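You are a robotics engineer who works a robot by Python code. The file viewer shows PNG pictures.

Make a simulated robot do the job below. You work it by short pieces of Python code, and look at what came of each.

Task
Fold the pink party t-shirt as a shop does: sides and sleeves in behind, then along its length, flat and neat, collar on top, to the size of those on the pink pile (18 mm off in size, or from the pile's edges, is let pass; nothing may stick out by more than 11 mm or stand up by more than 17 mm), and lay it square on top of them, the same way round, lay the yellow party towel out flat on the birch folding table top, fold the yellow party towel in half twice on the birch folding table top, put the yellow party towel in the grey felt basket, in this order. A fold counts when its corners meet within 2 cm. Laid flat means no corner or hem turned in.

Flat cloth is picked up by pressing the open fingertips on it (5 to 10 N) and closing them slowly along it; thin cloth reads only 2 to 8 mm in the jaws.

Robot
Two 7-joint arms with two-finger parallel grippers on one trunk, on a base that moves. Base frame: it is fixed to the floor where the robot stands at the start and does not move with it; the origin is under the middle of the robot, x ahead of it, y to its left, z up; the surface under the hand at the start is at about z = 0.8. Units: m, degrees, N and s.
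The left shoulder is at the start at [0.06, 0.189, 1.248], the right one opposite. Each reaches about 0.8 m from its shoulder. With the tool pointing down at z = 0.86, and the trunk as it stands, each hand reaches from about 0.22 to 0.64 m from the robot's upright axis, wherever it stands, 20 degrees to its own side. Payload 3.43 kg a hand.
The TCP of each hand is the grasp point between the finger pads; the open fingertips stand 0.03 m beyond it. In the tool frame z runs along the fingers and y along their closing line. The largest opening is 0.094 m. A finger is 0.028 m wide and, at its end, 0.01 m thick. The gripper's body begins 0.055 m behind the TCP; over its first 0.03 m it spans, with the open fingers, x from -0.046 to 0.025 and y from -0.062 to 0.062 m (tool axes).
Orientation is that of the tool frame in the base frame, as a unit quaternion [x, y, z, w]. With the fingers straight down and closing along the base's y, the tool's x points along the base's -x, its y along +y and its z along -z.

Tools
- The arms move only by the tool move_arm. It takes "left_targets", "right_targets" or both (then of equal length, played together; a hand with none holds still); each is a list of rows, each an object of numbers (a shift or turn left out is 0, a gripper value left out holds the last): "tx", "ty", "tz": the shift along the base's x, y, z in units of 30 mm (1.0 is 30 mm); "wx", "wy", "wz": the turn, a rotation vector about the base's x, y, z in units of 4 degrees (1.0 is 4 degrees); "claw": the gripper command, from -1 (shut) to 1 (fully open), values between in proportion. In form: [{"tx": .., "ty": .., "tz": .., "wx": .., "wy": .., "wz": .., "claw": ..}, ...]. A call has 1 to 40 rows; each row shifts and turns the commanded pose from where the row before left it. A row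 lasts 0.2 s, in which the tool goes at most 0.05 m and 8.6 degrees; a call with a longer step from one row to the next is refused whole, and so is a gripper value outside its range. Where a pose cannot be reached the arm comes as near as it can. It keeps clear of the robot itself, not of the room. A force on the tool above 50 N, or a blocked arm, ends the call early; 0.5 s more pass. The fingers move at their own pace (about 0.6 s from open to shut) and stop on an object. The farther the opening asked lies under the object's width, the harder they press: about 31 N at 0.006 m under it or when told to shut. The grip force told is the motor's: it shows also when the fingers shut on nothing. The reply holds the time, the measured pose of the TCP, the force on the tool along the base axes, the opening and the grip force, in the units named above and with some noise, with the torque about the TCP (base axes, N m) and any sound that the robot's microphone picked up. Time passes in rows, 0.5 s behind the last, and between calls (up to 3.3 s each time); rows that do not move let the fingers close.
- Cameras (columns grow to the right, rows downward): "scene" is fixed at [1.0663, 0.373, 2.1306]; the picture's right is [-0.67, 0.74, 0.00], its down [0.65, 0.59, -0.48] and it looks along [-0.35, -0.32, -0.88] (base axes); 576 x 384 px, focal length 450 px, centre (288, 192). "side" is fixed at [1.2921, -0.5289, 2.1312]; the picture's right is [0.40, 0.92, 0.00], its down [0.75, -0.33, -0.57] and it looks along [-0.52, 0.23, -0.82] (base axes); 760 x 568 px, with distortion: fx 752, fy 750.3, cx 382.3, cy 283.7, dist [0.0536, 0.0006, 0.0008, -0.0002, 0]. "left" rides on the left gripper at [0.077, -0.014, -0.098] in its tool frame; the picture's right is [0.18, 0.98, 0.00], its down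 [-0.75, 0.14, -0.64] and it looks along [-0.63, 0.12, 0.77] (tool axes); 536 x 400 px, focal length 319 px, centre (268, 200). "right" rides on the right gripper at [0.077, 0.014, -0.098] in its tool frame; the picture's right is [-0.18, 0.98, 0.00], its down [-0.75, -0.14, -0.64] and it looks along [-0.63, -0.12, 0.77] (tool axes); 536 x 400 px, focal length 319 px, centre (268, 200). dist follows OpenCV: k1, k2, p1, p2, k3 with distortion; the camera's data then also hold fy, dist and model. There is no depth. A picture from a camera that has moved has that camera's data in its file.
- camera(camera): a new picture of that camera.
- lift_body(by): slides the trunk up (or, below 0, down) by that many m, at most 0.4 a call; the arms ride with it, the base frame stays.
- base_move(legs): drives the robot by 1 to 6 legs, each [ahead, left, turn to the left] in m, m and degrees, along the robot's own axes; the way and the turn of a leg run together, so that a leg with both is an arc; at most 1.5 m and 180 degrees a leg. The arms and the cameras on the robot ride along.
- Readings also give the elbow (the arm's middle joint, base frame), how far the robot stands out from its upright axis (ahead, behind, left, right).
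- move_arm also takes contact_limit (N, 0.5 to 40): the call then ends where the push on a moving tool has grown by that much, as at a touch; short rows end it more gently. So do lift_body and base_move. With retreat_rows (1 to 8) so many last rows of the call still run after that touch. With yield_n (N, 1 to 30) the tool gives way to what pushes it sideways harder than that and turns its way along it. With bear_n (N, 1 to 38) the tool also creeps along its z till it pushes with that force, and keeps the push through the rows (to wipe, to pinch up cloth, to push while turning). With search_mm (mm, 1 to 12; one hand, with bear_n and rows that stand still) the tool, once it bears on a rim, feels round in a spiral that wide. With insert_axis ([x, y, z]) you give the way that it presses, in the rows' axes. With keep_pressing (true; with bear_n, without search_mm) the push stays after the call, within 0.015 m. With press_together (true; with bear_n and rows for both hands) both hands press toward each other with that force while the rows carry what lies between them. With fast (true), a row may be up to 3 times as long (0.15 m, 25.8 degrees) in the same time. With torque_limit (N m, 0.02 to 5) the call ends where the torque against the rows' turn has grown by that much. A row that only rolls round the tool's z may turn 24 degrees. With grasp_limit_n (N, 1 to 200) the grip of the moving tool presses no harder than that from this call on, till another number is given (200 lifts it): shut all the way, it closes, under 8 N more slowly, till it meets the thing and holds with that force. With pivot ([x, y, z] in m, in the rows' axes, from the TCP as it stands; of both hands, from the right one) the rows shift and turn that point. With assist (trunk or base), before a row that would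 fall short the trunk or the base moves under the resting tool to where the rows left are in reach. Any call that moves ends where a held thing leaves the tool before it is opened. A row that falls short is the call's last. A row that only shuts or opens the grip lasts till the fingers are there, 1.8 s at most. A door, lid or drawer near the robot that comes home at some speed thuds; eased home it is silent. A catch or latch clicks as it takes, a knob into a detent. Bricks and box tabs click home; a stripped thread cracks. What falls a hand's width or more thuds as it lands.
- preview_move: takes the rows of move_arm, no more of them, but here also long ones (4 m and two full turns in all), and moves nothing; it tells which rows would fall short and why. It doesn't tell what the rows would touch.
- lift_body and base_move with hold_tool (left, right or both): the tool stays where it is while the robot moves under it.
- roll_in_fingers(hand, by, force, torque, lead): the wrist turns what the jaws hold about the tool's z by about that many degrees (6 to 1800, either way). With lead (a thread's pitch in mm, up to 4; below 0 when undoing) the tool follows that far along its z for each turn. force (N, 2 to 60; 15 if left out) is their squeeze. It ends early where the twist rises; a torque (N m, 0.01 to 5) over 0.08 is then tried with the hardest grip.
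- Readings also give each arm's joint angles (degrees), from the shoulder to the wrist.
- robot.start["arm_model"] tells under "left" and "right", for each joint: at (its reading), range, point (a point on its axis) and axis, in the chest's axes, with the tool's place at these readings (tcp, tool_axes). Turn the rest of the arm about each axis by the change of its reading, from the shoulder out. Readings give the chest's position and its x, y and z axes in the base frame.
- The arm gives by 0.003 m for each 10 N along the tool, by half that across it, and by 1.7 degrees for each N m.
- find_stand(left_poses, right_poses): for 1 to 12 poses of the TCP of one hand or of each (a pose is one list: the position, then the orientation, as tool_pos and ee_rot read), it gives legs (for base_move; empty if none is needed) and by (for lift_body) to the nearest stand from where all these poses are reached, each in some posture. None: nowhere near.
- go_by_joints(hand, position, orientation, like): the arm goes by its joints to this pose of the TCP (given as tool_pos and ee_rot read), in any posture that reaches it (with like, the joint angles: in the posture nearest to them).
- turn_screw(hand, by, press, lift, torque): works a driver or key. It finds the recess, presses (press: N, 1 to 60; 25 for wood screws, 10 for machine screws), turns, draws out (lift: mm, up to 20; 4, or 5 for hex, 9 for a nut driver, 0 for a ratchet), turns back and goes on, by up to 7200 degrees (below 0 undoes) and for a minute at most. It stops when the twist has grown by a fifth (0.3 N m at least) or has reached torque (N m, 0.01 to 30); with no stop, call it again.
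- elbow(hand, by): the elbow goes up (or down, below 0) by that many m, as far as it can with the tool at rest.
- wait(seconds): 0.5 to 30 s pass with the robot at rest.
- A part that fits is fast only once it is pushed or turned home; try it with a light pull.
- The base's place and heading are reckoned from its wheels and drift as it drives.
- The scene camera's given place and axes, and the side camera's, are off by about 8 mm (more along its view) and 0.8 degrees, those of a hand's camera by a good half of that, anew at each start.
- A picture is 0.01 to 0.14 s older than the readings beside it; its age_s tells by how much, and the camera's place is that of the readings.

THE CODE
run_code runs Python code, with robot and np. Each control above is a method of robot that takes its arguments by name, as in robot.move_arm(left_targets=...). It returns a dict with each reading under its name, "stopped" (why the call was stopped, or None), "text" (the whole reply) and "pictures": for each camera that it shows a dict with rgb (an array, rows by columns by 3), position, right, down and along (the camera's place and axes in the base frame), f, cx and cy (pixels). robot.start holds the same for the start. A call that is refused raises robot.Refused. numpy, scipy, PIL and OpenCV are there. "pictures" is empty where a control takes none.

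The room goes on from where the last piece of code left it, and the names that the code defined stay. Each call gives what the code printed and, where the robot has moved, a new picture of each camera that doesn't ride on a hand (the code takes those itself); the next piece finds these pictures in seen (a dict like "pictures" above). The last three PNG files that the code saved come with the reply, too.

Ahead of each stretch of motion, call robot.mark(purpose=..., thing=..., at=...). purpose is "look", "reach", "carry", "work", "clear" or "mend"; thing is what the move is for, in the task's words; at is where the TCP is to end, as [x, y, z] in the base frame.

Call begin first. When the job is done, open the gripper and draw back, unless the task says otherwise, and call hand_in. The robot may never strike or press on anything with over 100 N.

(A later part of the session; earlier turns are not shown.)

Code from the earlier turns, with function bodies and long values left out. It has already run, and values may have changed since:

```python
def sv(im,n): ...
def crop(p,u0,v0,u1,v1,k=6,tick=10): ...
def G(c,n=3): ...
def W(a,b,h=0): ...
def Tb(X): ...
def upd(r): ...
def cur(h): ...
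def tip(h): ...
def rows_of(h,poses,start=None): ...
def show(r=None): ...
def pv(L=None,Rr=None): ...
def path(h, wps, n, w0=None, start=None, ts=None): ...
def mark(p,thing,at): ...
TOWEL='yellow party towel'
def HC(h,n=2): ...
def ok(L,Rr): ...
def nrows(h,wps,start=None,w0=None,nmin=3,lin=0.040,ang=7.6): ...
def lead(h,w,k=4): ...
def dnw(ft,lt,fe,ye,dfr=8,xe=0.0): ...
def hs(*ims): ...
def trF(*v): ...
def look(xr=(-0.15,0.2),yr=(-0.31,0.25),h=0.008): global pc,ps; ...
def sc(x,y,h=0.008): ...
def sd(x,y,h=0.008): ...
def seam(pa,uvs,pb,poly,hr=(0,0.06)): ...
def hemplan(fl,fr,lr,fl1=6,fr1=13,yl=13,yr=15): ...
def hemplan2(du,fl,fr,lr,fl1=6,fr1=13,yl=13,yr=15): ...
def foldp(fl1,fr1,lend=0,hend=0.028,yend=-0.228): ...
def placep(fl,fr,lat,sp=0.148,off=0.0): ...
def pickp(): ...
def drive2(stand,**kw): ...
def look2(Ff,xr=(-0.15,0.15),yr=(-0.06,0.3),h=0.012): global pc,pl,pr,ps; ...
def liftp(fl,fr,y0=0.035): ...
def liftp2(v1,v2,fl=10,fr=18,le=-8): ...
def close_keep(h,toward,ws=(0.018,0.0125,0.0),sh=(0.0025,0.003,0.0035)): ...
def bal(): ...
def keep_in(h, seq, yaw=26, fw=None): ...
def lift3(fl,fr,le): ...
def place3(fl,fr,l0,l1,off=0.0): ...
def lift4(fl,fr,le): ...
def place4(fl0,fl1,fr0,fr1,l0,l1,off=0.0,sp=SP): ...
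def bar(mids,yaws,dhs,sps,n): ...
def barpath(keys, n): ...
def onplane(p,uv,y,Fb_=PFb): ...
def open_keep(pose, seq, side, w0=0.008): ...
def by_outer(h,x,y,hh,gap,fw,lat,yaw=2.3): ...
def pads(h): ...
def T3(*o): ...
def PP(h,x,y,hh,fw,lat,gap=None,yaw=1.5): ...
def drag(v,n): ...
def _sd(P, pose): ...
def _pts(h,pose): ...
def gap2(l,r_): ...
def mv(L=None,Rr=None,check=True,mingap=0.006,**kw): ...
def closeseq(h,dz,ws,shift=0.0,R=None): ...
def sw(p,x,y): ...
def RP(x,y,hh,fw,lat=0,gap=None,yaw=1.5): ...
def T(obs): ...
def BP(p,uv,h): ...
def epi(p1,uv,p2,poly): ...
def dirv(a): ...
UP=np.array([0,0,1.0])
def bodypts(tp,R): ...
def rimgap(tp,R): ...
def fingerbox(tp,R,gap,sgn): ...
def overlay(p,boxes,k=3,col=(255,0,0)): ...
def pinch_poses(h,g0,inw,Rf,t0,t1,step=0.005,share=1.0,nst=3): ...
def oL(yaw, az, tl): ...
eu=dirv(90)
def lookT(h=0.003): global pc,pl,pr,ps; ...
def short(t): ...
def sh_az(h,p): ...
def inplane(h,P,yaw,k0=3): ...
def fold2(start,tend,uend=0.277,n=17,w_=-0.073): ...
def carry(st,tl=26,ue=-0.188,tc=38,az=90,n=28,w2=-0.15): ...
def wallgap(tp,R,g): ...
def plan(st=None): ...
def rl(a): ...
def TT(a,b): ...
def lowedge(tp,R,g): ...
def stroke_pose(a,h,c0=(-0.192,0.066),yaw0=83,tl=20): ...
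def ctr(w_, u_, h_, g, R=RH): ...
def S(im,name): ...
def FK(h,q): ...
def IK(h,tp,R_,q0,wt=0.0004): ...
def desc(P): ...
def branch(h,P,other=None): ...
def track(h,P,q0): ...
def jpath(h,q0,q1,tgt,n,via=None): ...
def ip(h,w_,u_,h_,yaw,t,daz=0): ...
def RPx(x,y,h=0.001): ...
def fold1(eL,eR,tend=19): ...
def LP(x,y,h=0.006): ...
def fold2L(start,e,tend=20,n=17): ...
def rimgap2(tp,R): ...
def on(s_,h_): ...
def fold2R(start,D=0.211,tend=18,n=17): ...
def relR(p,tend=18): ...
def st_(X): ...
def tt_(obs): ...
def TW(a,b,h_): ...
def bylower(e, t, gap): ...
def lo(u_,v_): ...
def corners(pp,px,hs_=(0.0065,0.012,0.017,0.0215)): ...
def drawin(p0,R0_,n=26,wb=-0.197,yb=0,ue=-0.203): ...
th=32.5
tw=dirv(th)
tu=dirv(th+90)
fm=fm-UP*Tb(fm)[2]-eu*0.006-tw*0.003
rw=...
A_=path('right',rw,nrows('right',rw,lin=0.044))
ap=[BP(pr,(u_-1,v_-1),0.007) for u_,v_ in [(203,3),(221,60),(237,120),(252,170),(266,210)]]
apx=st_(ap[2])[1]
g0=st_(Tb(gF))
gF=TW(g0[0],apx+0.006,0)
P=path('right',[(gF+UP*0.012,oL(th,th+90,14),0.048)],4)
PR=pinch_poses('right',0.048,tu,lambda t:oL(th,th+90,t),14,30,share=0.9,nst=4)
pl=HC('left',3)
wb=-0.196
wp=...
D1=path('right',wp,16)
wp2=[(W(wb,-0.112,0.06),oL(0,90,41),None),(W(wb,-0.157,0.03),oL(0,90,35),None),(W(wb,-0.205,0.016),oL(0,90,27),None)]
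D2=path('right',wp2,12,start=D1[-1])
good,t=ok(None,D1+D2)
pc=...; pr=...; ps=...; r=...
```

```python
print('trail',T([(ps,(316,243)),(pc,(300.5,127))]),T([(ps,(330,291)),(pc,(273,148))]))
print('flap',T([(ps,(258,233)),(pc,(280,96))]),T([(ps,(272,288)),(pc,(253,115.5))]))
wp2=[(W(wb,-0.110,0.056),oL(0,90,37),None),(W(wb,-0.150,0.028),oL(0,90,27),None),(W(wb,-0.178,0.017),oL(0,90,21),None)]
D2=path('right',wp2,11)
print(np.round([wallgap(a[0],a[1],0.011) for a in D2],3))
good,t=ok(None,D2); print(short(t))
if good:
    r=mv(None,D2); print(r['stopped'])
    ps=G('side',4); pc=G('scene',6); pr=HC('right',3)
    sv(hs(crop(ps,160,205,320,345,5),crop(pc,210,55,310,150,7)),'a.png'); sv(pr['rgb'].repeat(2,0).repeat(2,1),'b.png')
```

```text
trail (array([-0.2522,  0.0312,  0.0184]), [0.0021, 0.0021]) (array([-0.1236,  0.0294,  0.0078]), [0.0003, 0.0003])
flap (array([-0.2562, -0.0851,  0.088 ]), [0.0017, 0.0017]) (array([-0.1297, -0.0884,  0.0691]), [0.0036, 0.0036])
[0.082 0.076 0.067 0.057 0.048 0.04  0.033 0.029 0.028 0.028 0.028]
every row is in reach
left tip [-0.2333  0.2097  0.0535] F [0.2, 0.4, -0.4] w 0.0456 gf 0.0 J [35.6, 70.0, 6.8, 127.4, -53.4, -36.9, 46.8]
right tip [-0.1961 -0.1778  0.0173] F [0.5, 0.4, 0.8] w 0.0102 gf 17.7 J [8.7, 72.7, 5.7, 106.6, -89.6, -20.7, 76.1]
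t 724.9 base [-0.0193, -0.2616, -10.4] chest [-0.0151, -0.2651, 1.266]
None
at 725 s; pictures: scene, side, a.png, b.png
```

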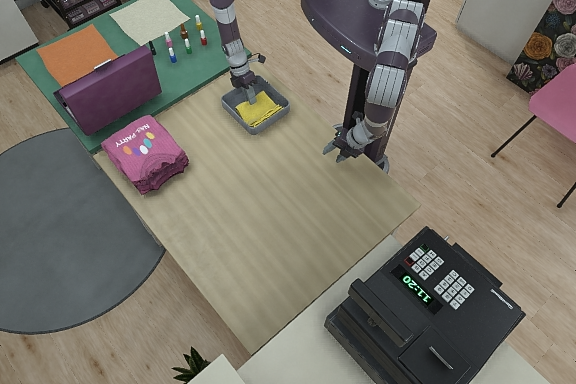

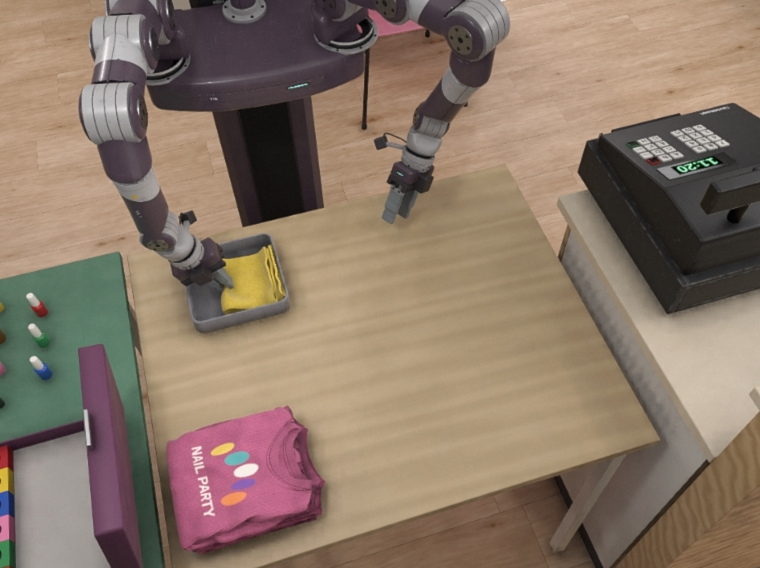

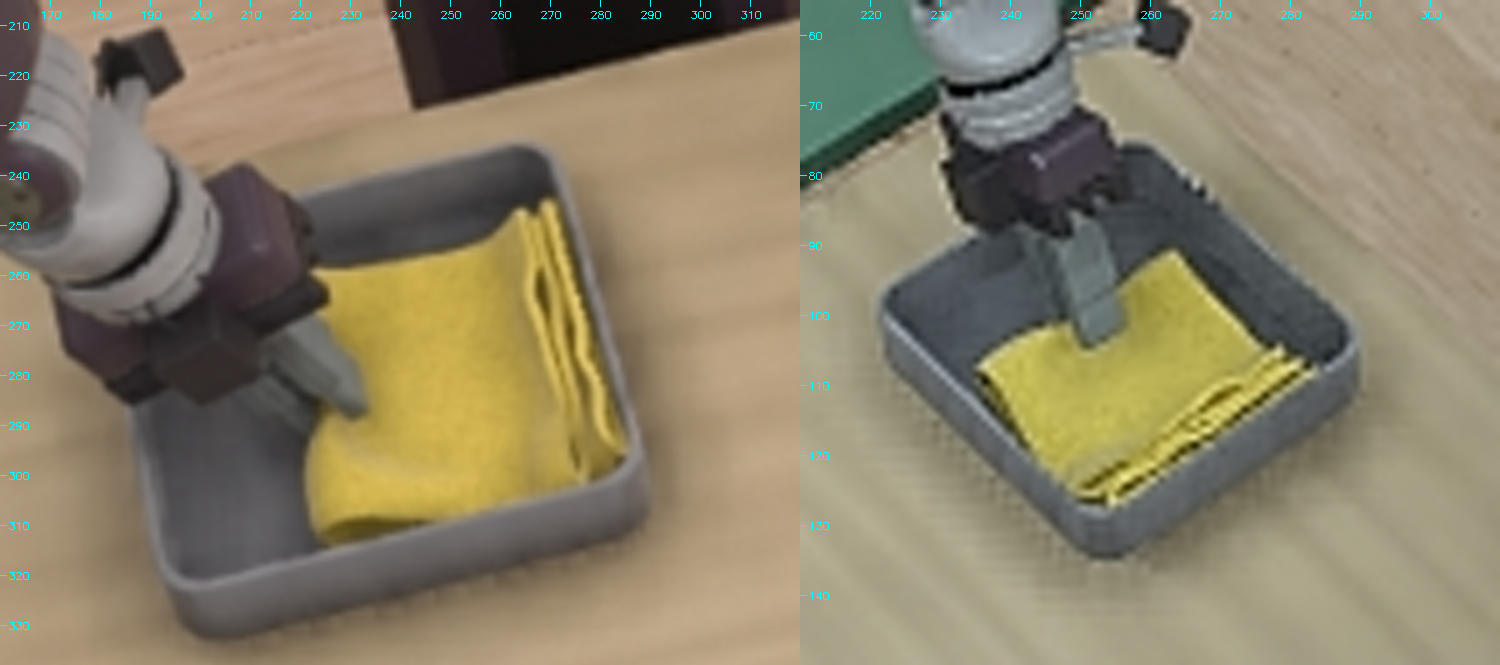

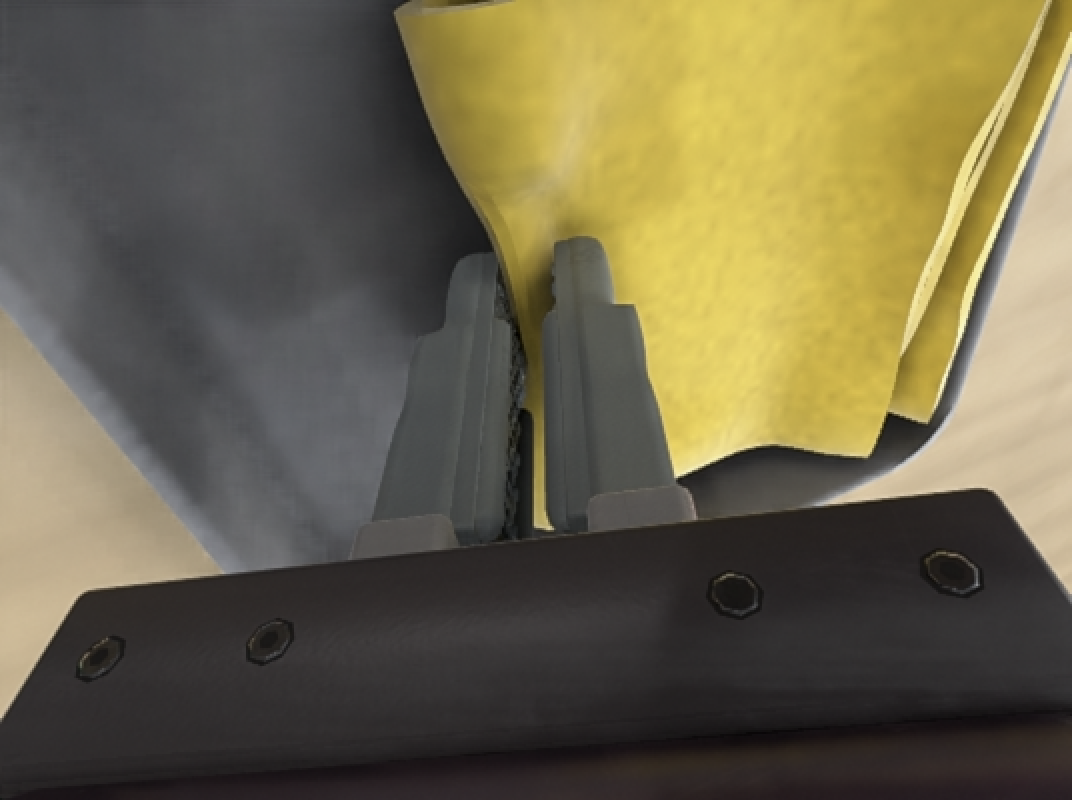

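```python
print('rim',[BP(pr,uv,0.042) for uv in [(10,165),(50,212),(100,272)]])
D3=path('right',[(W(wb-0.001,-0.195,0.016),oL(0,90,17),None),(W(wb-0.001,-0.208,0.015),oL(0,90,14),None)],6)
print(np.round([wallgap(a[0],a[1],0.011) for a in D3],3))
good,t=ok(None,D3); print(short(t))
if good:
    r=mv(None,D3,contact_limit=5); print(r['stopped'])
    ps=G('side',4); pc=G('scene',6); pr=HC('right',3)
    sv(hs(crop(ps,160,205,320,345,5),crop(pc,210,55,310,150,7)),'a.png'); sv(pr['rgb'].repeat(2,0).repeat(2,1),'b.png')
```

```text
rim [array([-0.2358, -0.2573,  0.042 ]), array([-0.2181, -0.2574,  0.042 ]), array([-0.1877, -0.2579,  0.042 ])]
[0.027 0.023 0.017 0.012 0.008 0.007]
every row is in reach
left tip [-0.2334  0.2098  0.0534] F [0.2, 0.4, -0.3] w 0.0456 gf 0.0 J [35.6, 70.0, 6.8, 127.4, -53.4, -36.9, 46.9]
right tip [-0.1973 -0.2068  0.0154] F [-0.1, 2.7, 2.9] w 0.0101 gf 17.8 J [9.0, 70.0, 8.4, 106.3, -83.3, -13.9, 69.7]
t 726.5 base [-0.0193, -0.2616, -10.4] chest [-0.0152, -0.2648, 1.266]
None
at 726 s; pictures: scene, side, a.png, b.png
```

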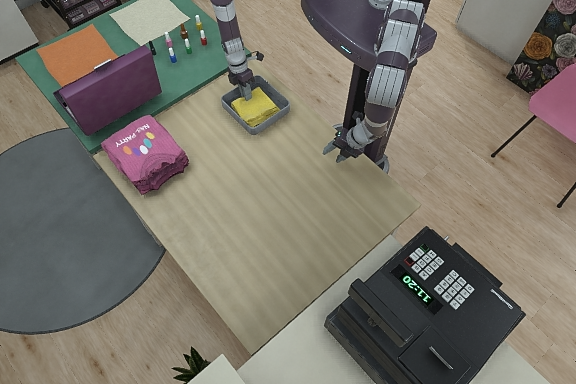

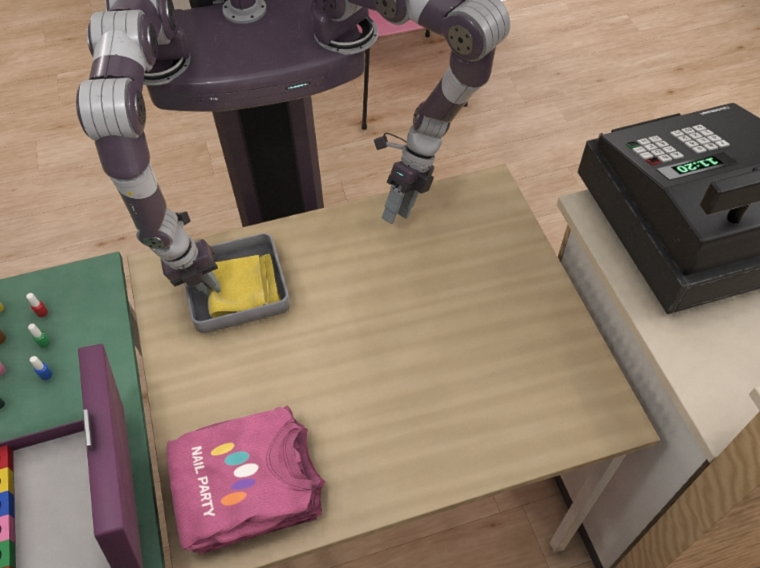

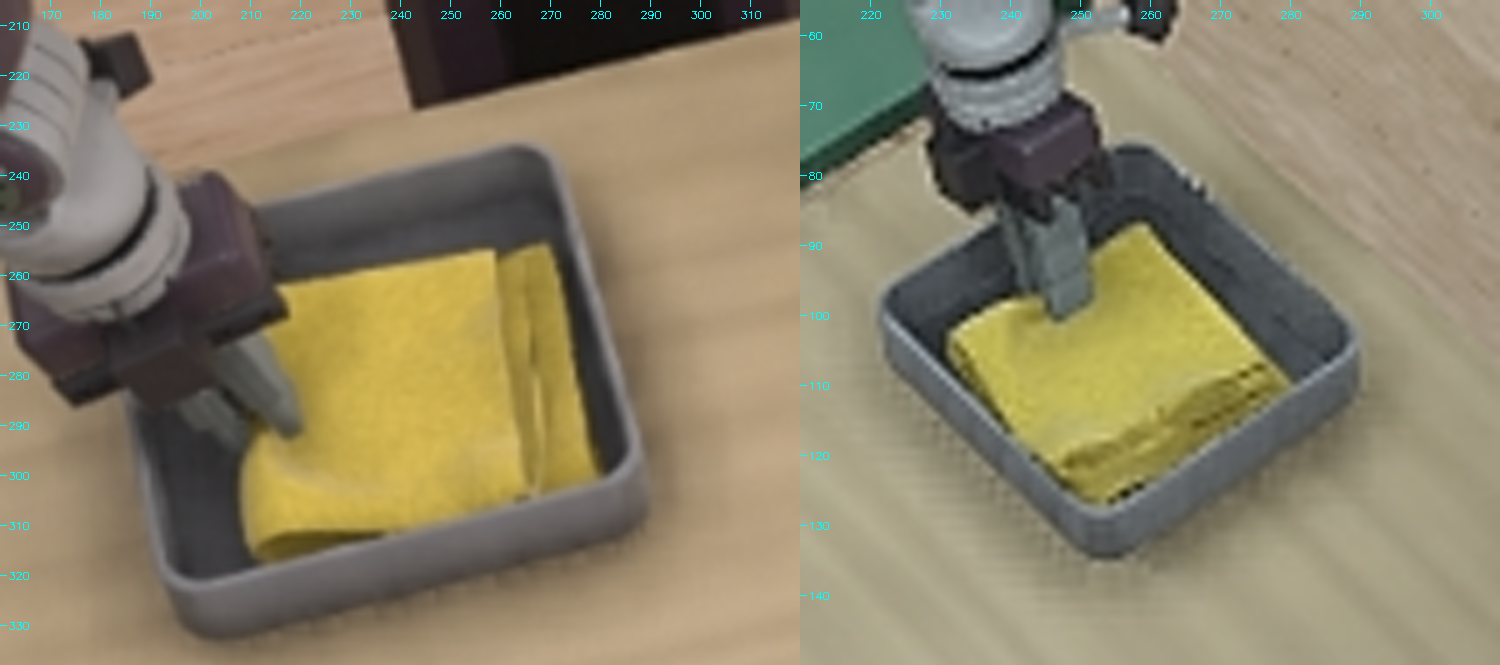

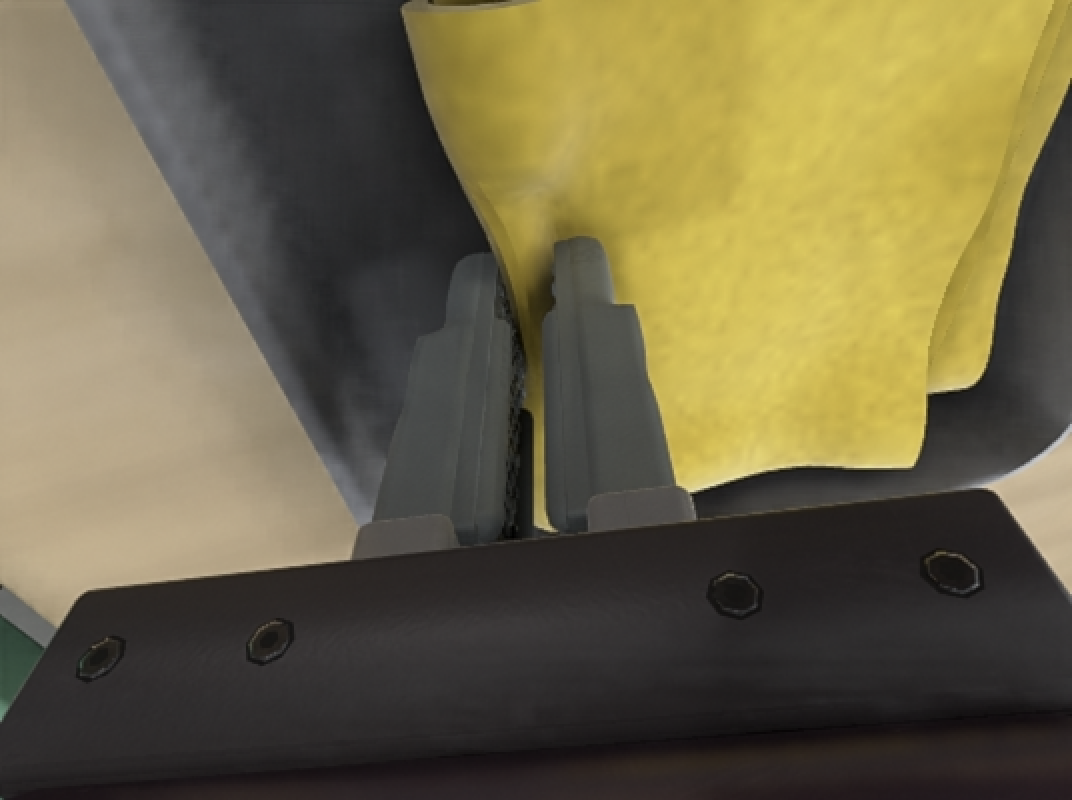

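```python
p=Tb(tip('right'))
K=[(-0.210,0.0175,13,None),(-0.214,0.0175,12,None),(-0.214,0.0175,12,None),(-0.212,0.019,12,0.018),(-0.211,0.021,12,0.026),(-0.211,0.028,12,0.028),(-0.214,0.040,12,0.03),(-0.221,0.056,12,0.034),(-0.232,0.078,12,0.04),(-0.25,0.10,13,0.046),(-0.275,0.118,14,0.05),(-0.30,0.128,15,0.05),(-0.315,0.132,16,0.05)]
P=[(W(p[0]-0.004*max(0,i-7),u_,h_),oL(0,90,t_),g_) for i,(u_,h_,t_,g_) in enumerate(K)]
print(np.round([wallgap(a[0]+eu*0.008,a[1],a[2] or 0.011) for a in P],3))
good,t=ok(None,P); print(short(t))
if good:
    r=mv(None,P[:3])
    mark('clear',TOWEL,P[-1][0])
    r=mv(None,P[3:]); print(r['stopped'])
    ps=G('side',6); pc=G('scene',8); pr=HC('right',3)
    sv(hs(crop(ps,170,220,300,340,6),crop(pc,215,68,297,140,10)),'a.png'); sv(pr['rgb'].repeat(2,0).repeat(2,1),'b.png')
```

```text
[0.013 0.011 0.011 0.009 0.006 0.007 0.015 0.011 0.026 0.047 0.064 0.073 0.076]
every row is in reach
left tip [-0.2334  0.2096  0.0535] F [0.1, 0.4, -0.3] w 0.0456 gf 0.0 J [35.6, 70.0, 6.8, 127.4, -53.4, -36.9, 46.9]
right tip [-0.1973 -0.2149  0.0165] F [-0.4, 1.9, 1.7] w 0.0099 gf 18.3 J [8.9, 68.5, 10.2, 105.9, -80.0, -11.9, 66.8]
t 727.1 base [-0.0193, -0.2616, -10.4] chest [-0.0152, -0.265, 1.266]
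left tip [-0.2334  0.2089  0.0536] F [0.3, 0.6, -0.4] w 0.0456 gf 0.1 J [35.6, 70.0, 6.8, 127.4, -53.4, -36.9, 46.9]
right tip [-0.2174 -0.3155  0.1322] F [-0.2, 0.3, -0.2] w 0.05 gf 0.1 J [28.4, 59.1, -9.6, 122.8, -140.0, -21.1, 108.5]
t 730.1 base [-0.0193, -0.2616, -10.4] chest [-0.0155, -0.2657, 1.266]
None
at 730 s; pictures: scene, side, a.png, b.png
```

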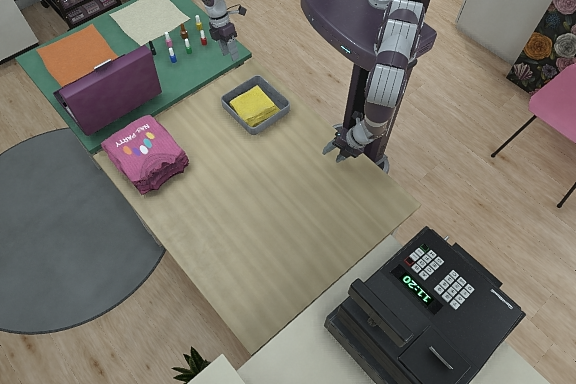

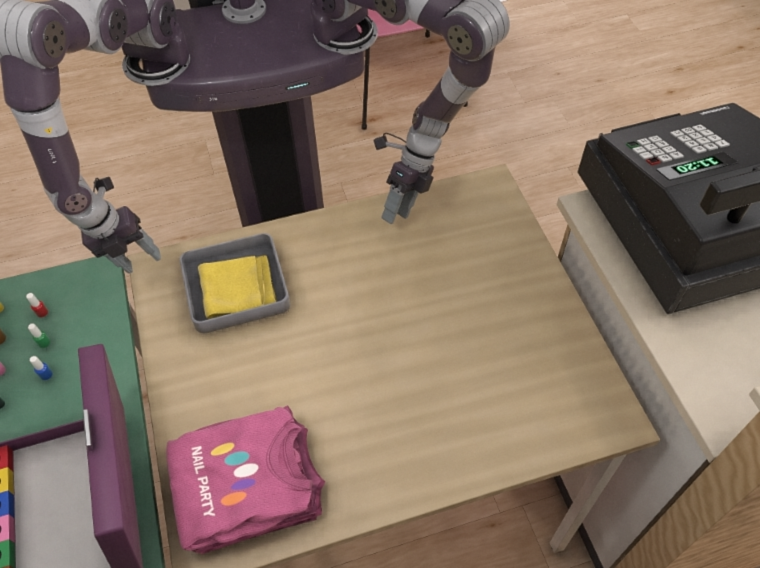

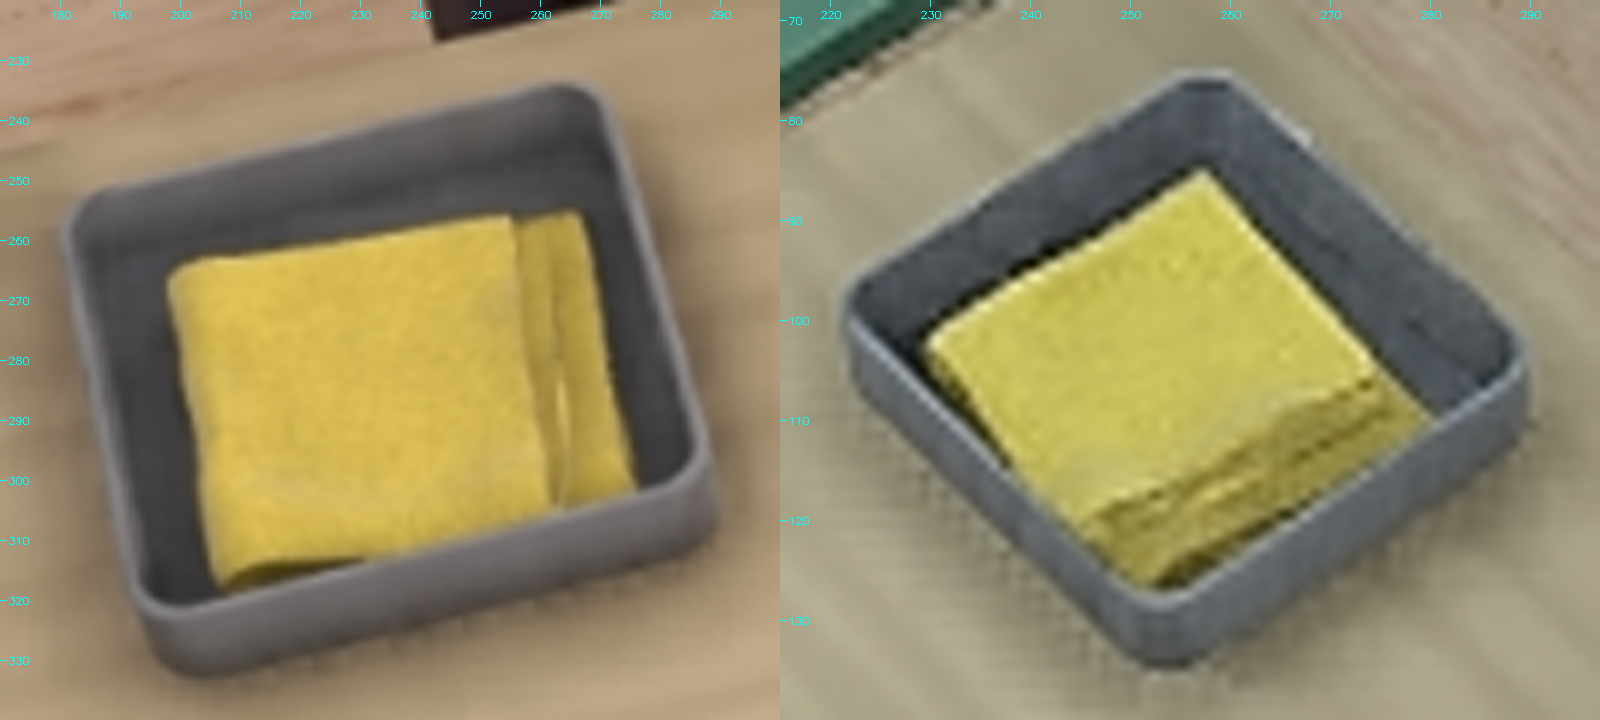

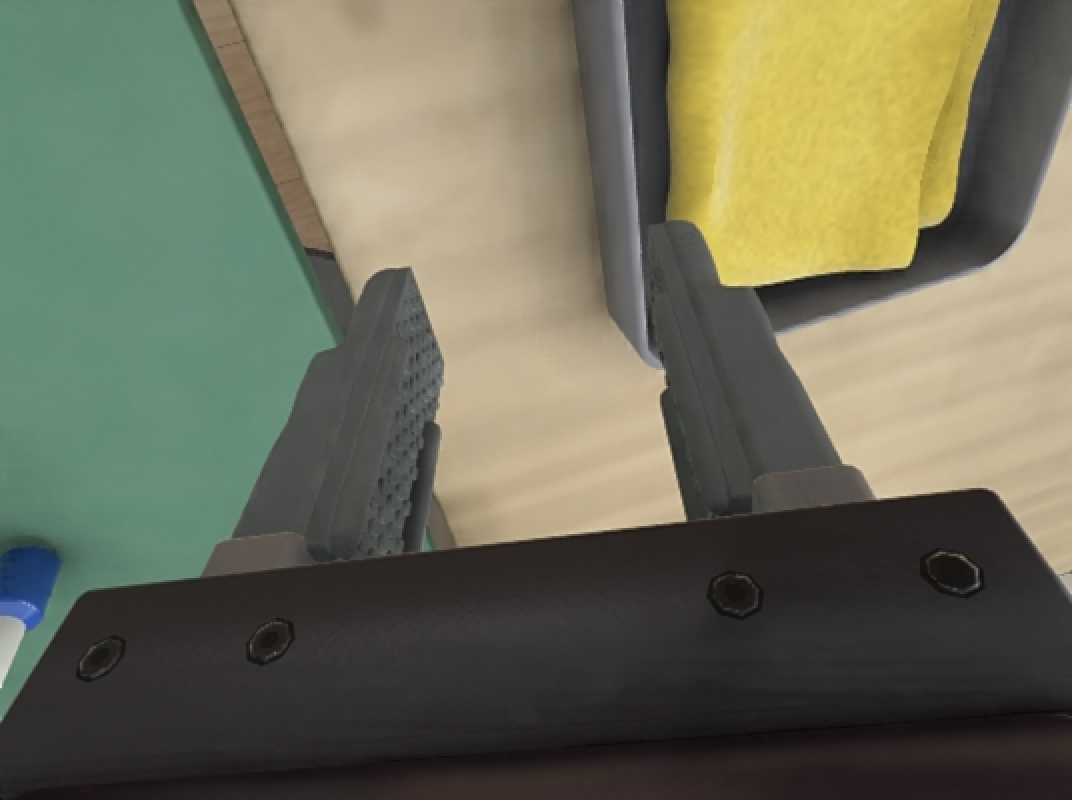

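```python
for nm,a,b in [('c4',(255.3,255.8),(274.5,105)),('c3',(260.7,256),(276.5,107)),('c2',(266.5,255.3),(280,109.5)),('fold near',(198,265),(257.5,85.5))]: print(nm,T([(ps,a),(pc,b)]))
th=-5.5; tw=dirv(th); tu=dirv(th+90)
lw=[(W(-0.215,0.05,0.10),oL(12,-78,26),0.035),(W(-0.205,-0.075,0.09),oL(th,th-90,26),0.03)]
P=path('left',lw,nrows('left',lw))
X=[(W(-0.2,-0.10,0.035),oL(th,th-90,26),None),(W(-0.2,-0.135,0.03),oL(th,th-90,40),None),(W(-0.2,-0.115,0.06),oL(th,th-90,40),None)]
good,t=ok(P+X,None); print(short(t))
if good:
    mark('mend',TOWEL,X[0][0])
    r=mv(P,None); print(r['stopped'])
    pl=HC('left',4); ps=G('side',4)
    sv(np.array(crop(pl,110,0,410,280,4,tick=20)),'b.png')
```

```text
c4 (array([-0.2431, -0.1024,  0.0323]), [0.0013, 0.0013])
c3 (array([-0.2432, -0.0918,  0.0288]), [0.0001, 0.0001])
c2 (array([-0.2492, -0.0794,  0.0198]), [0.0007, 0.0007])
fold near (array([-0.2603, -0.2238,  0.0254]), [0.0022, 0.0022])
every row is in reach
left tip [-0.2052 -0.0758  0.0898] F [0.2, 0.6, -0.1] w 0.0307 gf 0.0 J [-24.0, 65.4, -2.8, 118.1, -65.8, -26.2, 88.2]
right tip [-0.2172 -0.3162  0.132 ] F [-0.2, 0.4, 0.0] w 0.05 gf 0.0 J [28.3, 59.0, -9.6, 122.8, -139.8, -21.0, 108.4]
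t 732.6 base [-0.0193, -0.2616, -10.4] chest [-0.0151, -0.2674, 1.2658]
None
at 733 s; pictures: scene, side, b.png
```

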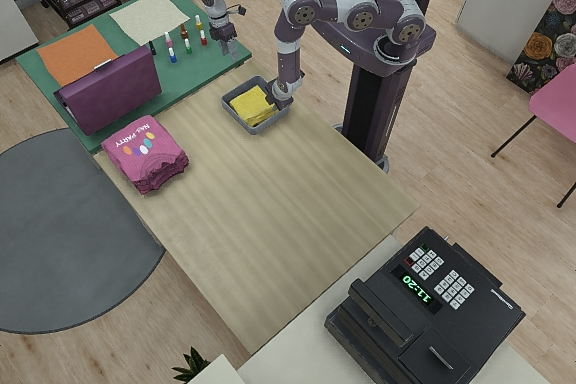

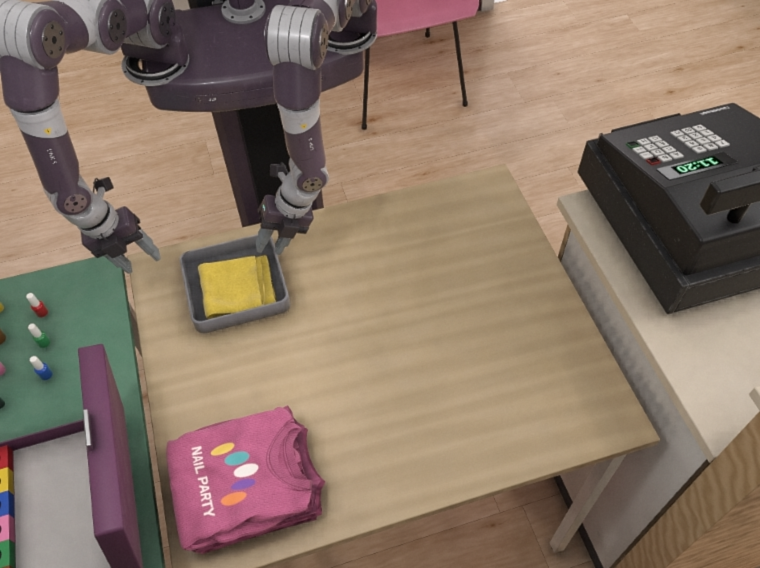

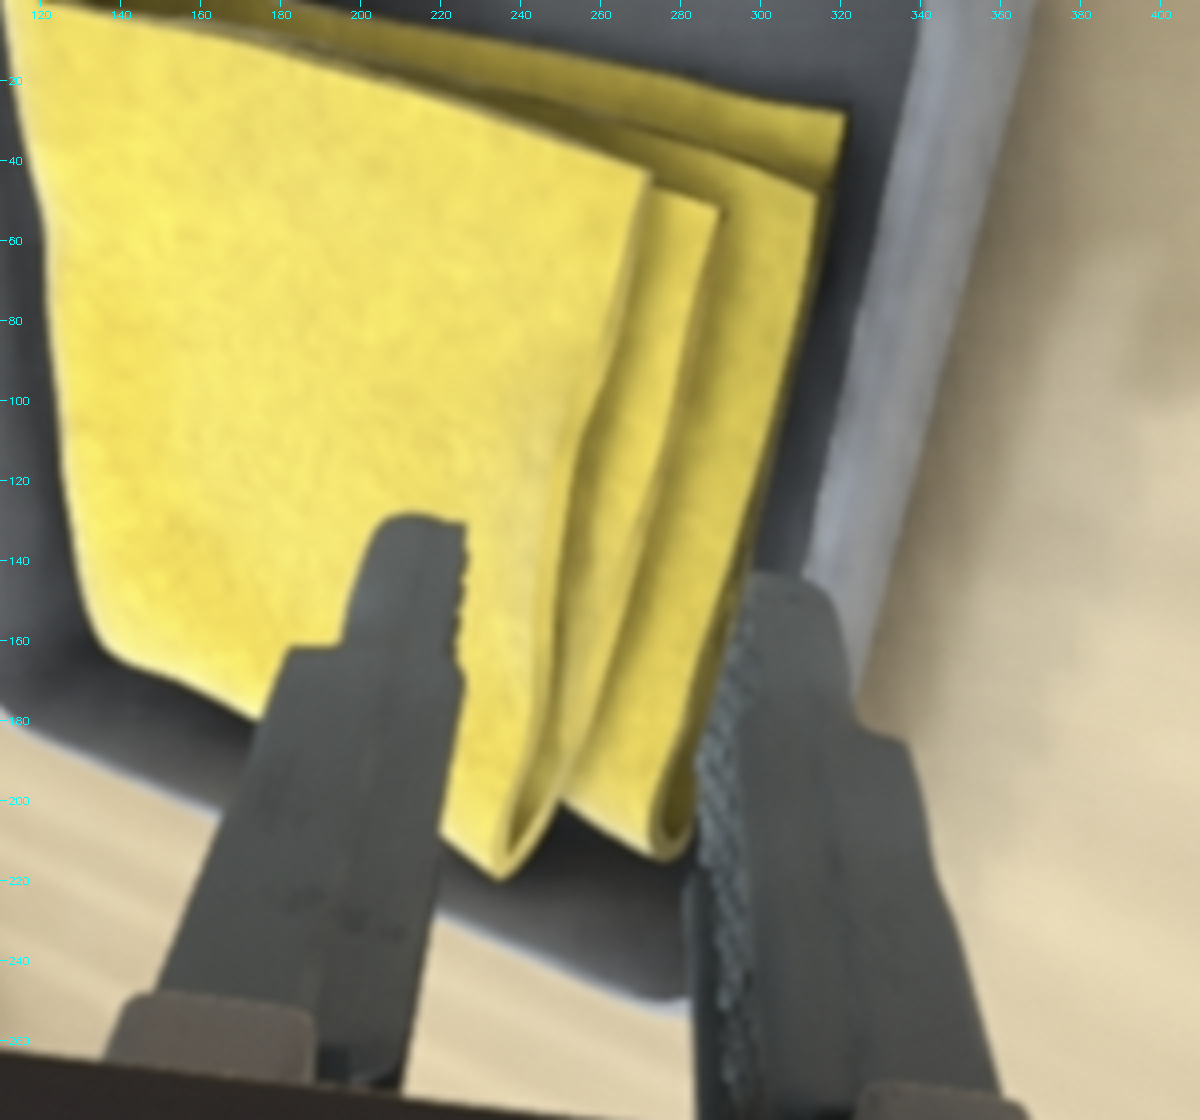

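```python
pc=G('scene',8); ps=G('side',8); pr=HC('right',3)
px=[(321,28.5),(313.5,48.5),(289.5,51.5),(271.5,43)]
sp=[None,(266.5,255.3),(260.7,256),(255.3,255.8)]; cp=[None,(280,109.5),(276.5,107),(274.5,105)]
for i in (1,2,3): print('c%d'%(i+1),T([(pl,lo(*px[i])),(ps,sp[i])]),T([(pl,lo(*px[i])),(pc,cp[i])]))
for hs_ in [(0.012,0.018,0.025,0.030)]:
    C=np.array([BP(pl,lo(*a),h_) for a,h_ in zip(px,hs_)]); print(C)
print('rim inner',[BP(pl,lo(*a),0.048) for a in [(340,5),(326,70),(313,135)]],'rim outer',[BP(pl,lo(*a),0.048) for a in [(352,5),(338,70),(324,135)]])
sv(hs(crop(ps,240,245,285,310,14),crop(pc,238,98,286,132,20)),'a.png')
sv(pr['rgb'].repeat(2,0).repeat(2,1),'b.png')
```

```text
c2 (array([-0.2439, -0.0784,  0.0249]), [0.0011, 0.0011]) (array([-0.2449, -0.0751,  0.029 ]), [0.001, 0.001])
c3 (array([-0.2411, -0.0905,  0.0306]), [0.0014, 0.0014]) (array([-0.241 , -0.0887,  0.0328]), [0.0004, 0.0004])
c4 (array([-0.2438, -0.1015,  0.0321]), [0.0015, 0.0015]) (array([-0.2426, -0.1016,  0.0307]), [0.0009, 0.0009])
[[-0.2519 -0.079   0.012 ]
 [-0.2421 -0.0794  0.018 ]
 [-0.2393 -0.0912  0.025 ]
 [-0.2428 -0.1009  0.03  ]]
rim inner [array([-0.2683, -0.0617,  0.048 ]), array([-0.2403, -0.0619,  0.048 ]), array([-0.2047, -0.0616,  0.048 ])] rim outer [array([-0.2691, -0.0565,  0.048 ]), array([-0.2415, -0.056 ,  0.048 ]), array([-0.2066, -0.0555,  0.048 ])]
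at 733 s; pictures: a.png, b.png
```

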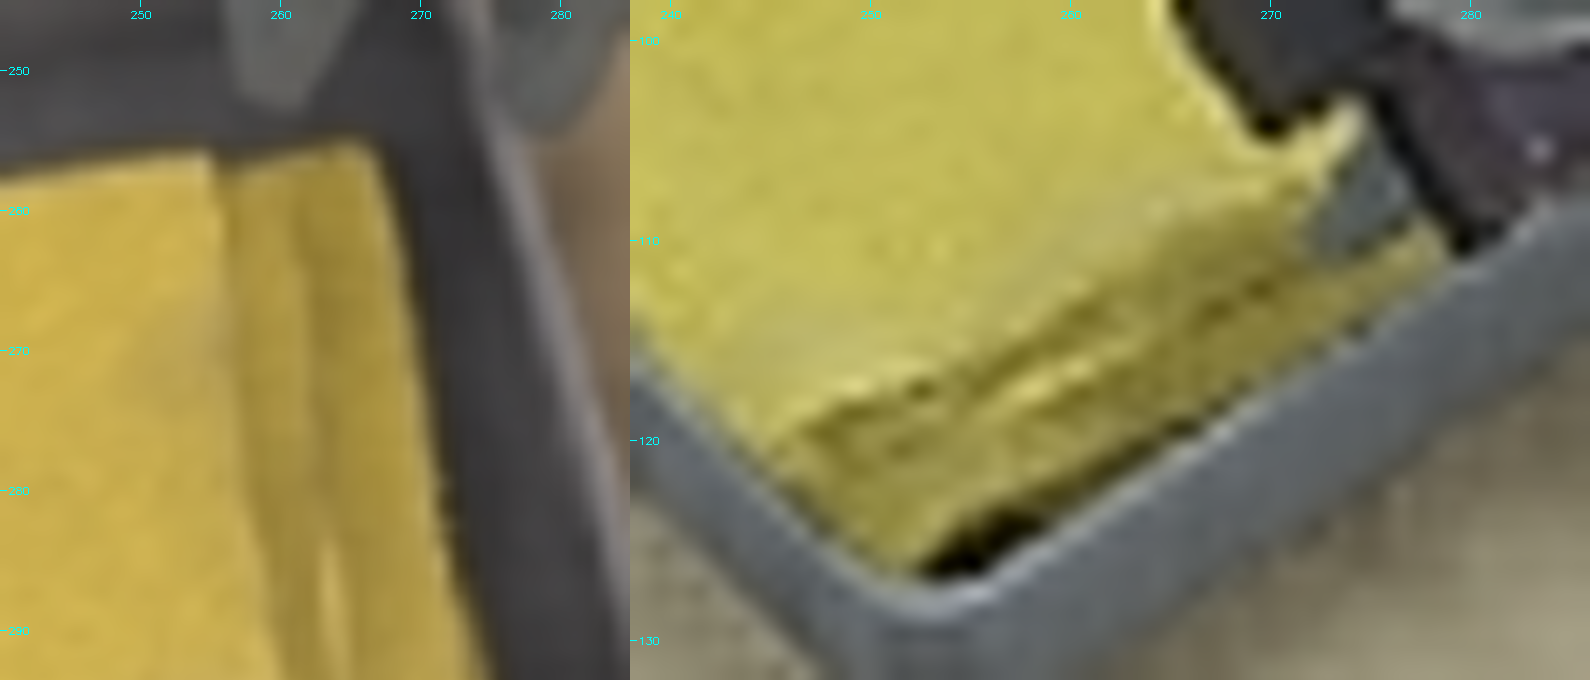

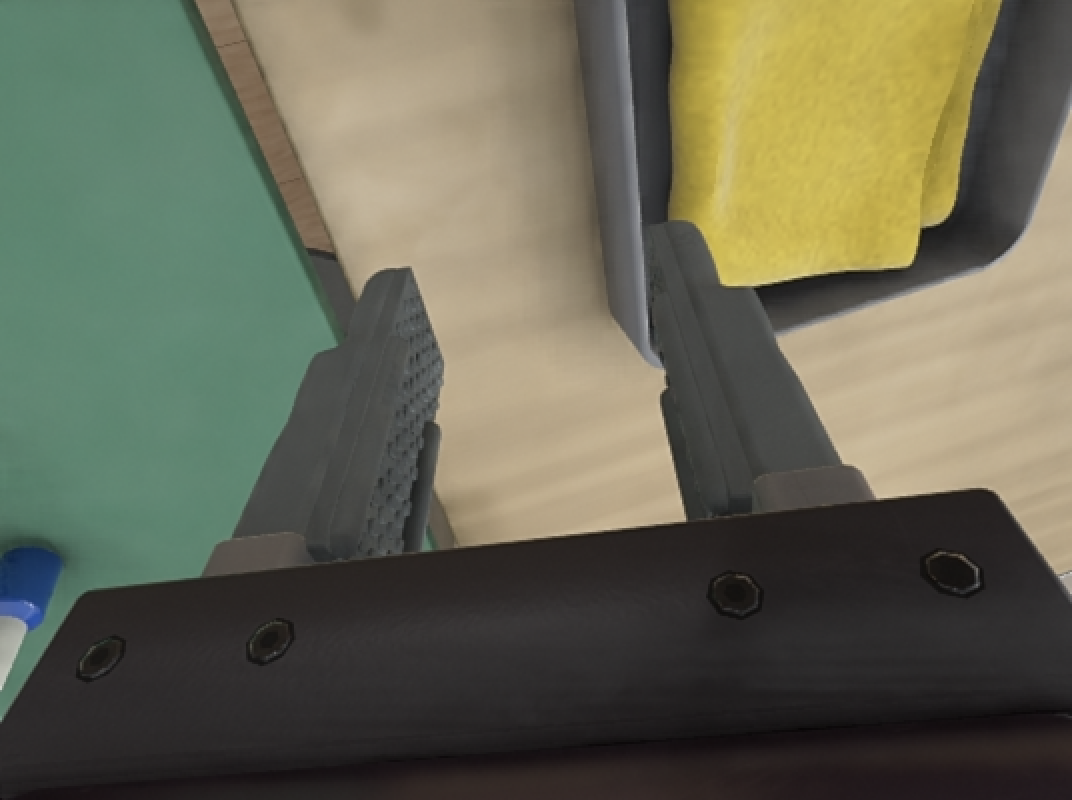

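```python
def byl(w_,u_,h_,t,gap): return bylower(W(w_,u_,h_),t,gap)
def rimclear(u0,h0,t):
    t=np.radians(t); dn=(-0.062-u0)*np.cos(t)-(0.048-h0)*np.sin(t); al=(-0.062-u0)*np.sin(t)+(0.048-h0)*np.cos(t)
    return round(dn-(0.009 if al<0.028 else 0.0145),4)
P=path('left',[byl(-0.192,-0.089,0.047,17,0.037)],5)
good,t=ok(P,None); print(short(t),rimclear(-0.089,0.022,17))
if good:
    plA=pl
    r=mv(P,None); print(r['stopped'])
    pl=HC('left',4); ps=G('side',4)
    sv(np.array(crop(pl,130,0,430,280,4,tick=20)),'b.png')
```

```text
every row is in reach 0.0037
left tip [-0.194  -0.1054  0.0518] F [-0.1, 0.6, -0.1] w 0.0367 gf 0.0 J [-31.9, 73.1, -6.9, 108.1, -77.4, -15.1, 108.3]
right tip [-0.2172 -0.3162  0.132 ] F [-0.2, 0.6, -0.2] w 0.05 gf 0.1 J [28.3, 59.0, -9.6, 122.8, -139.8, -21.0, 108.4]
t 734.9 base [-0.0193, -0.2616, -10.4] chest [-0.0152, -0.2675, 1.2658]
None
at 735 s; pictures: scene, side, b.png
```

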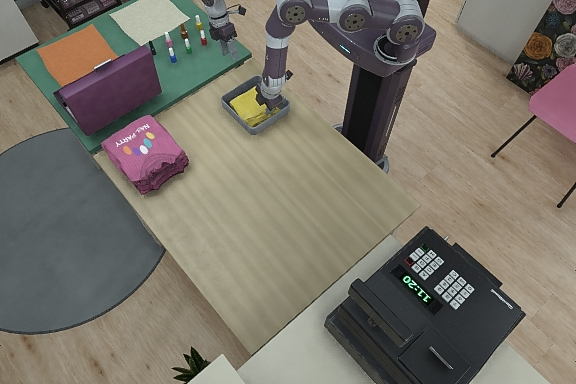

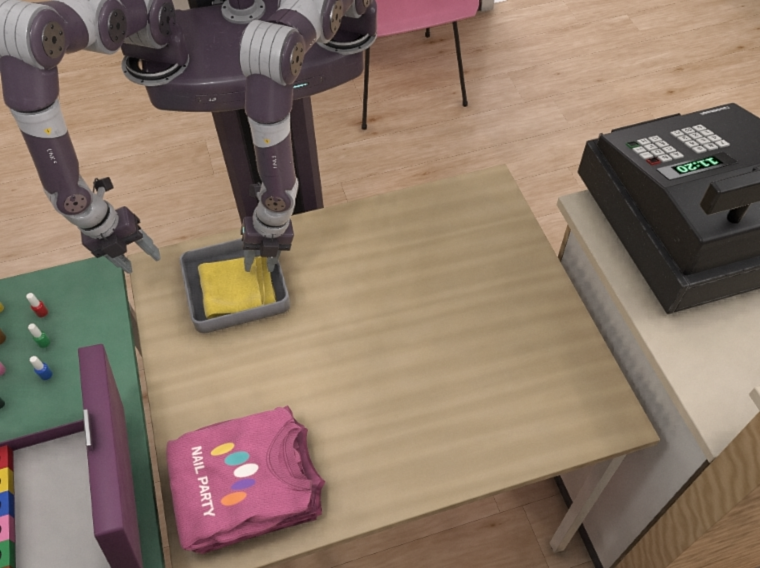

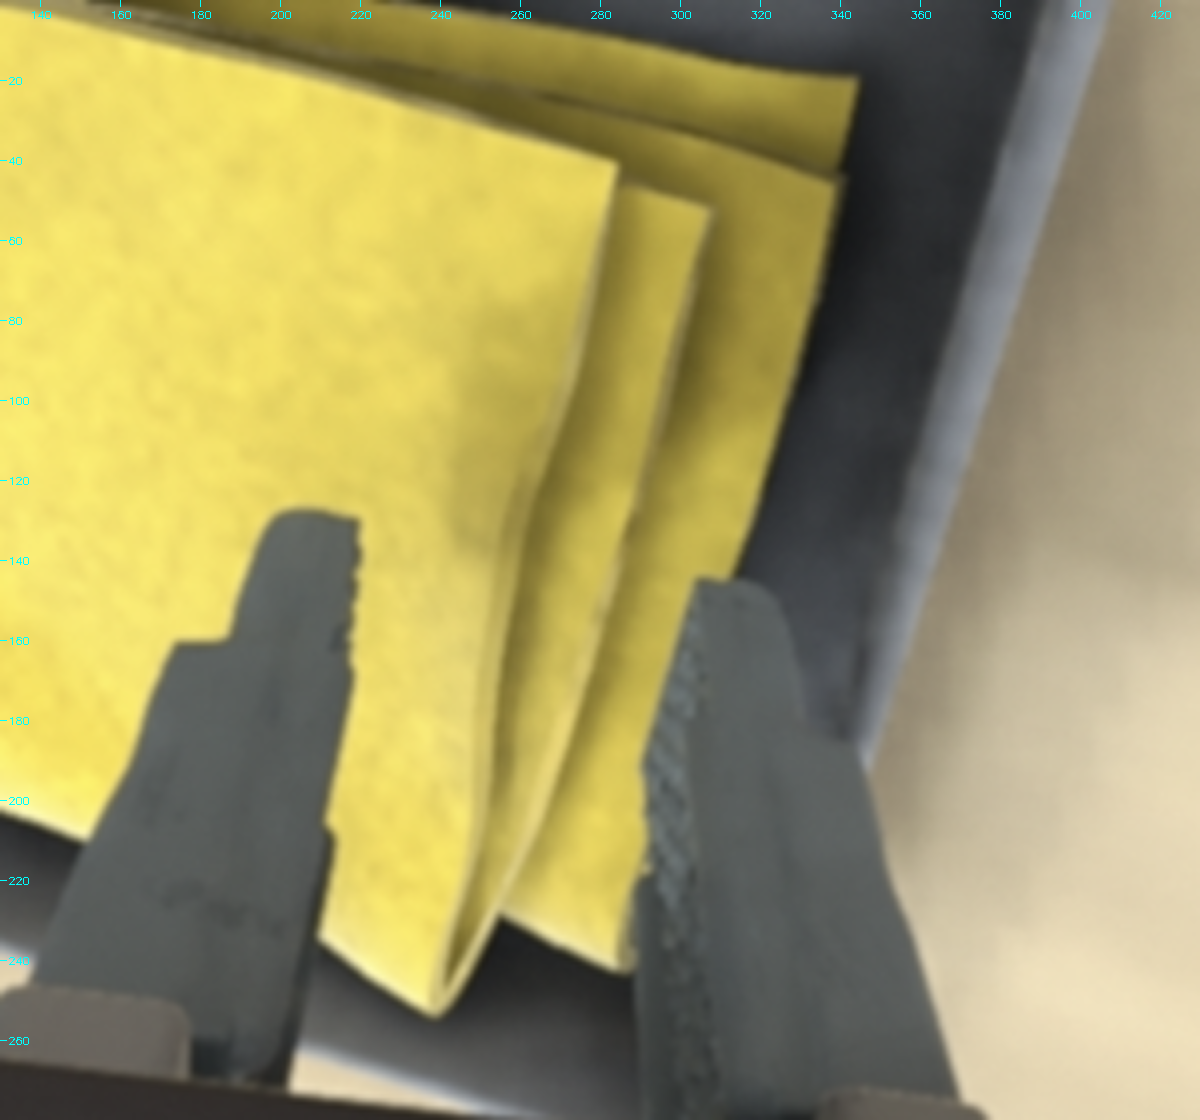

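```python
pl=HC('left',3)
sv(np.array(crop(pl,180,0,440,180,4)),'a.png')
sv(pl['rgb'],'b.png')
ps=G('side',4)
sv(np.array(crop(ps,150,200,320,360,6)),'c.png')
```

```text
at 735 s; pictures: a.png, b.png, c.png
```

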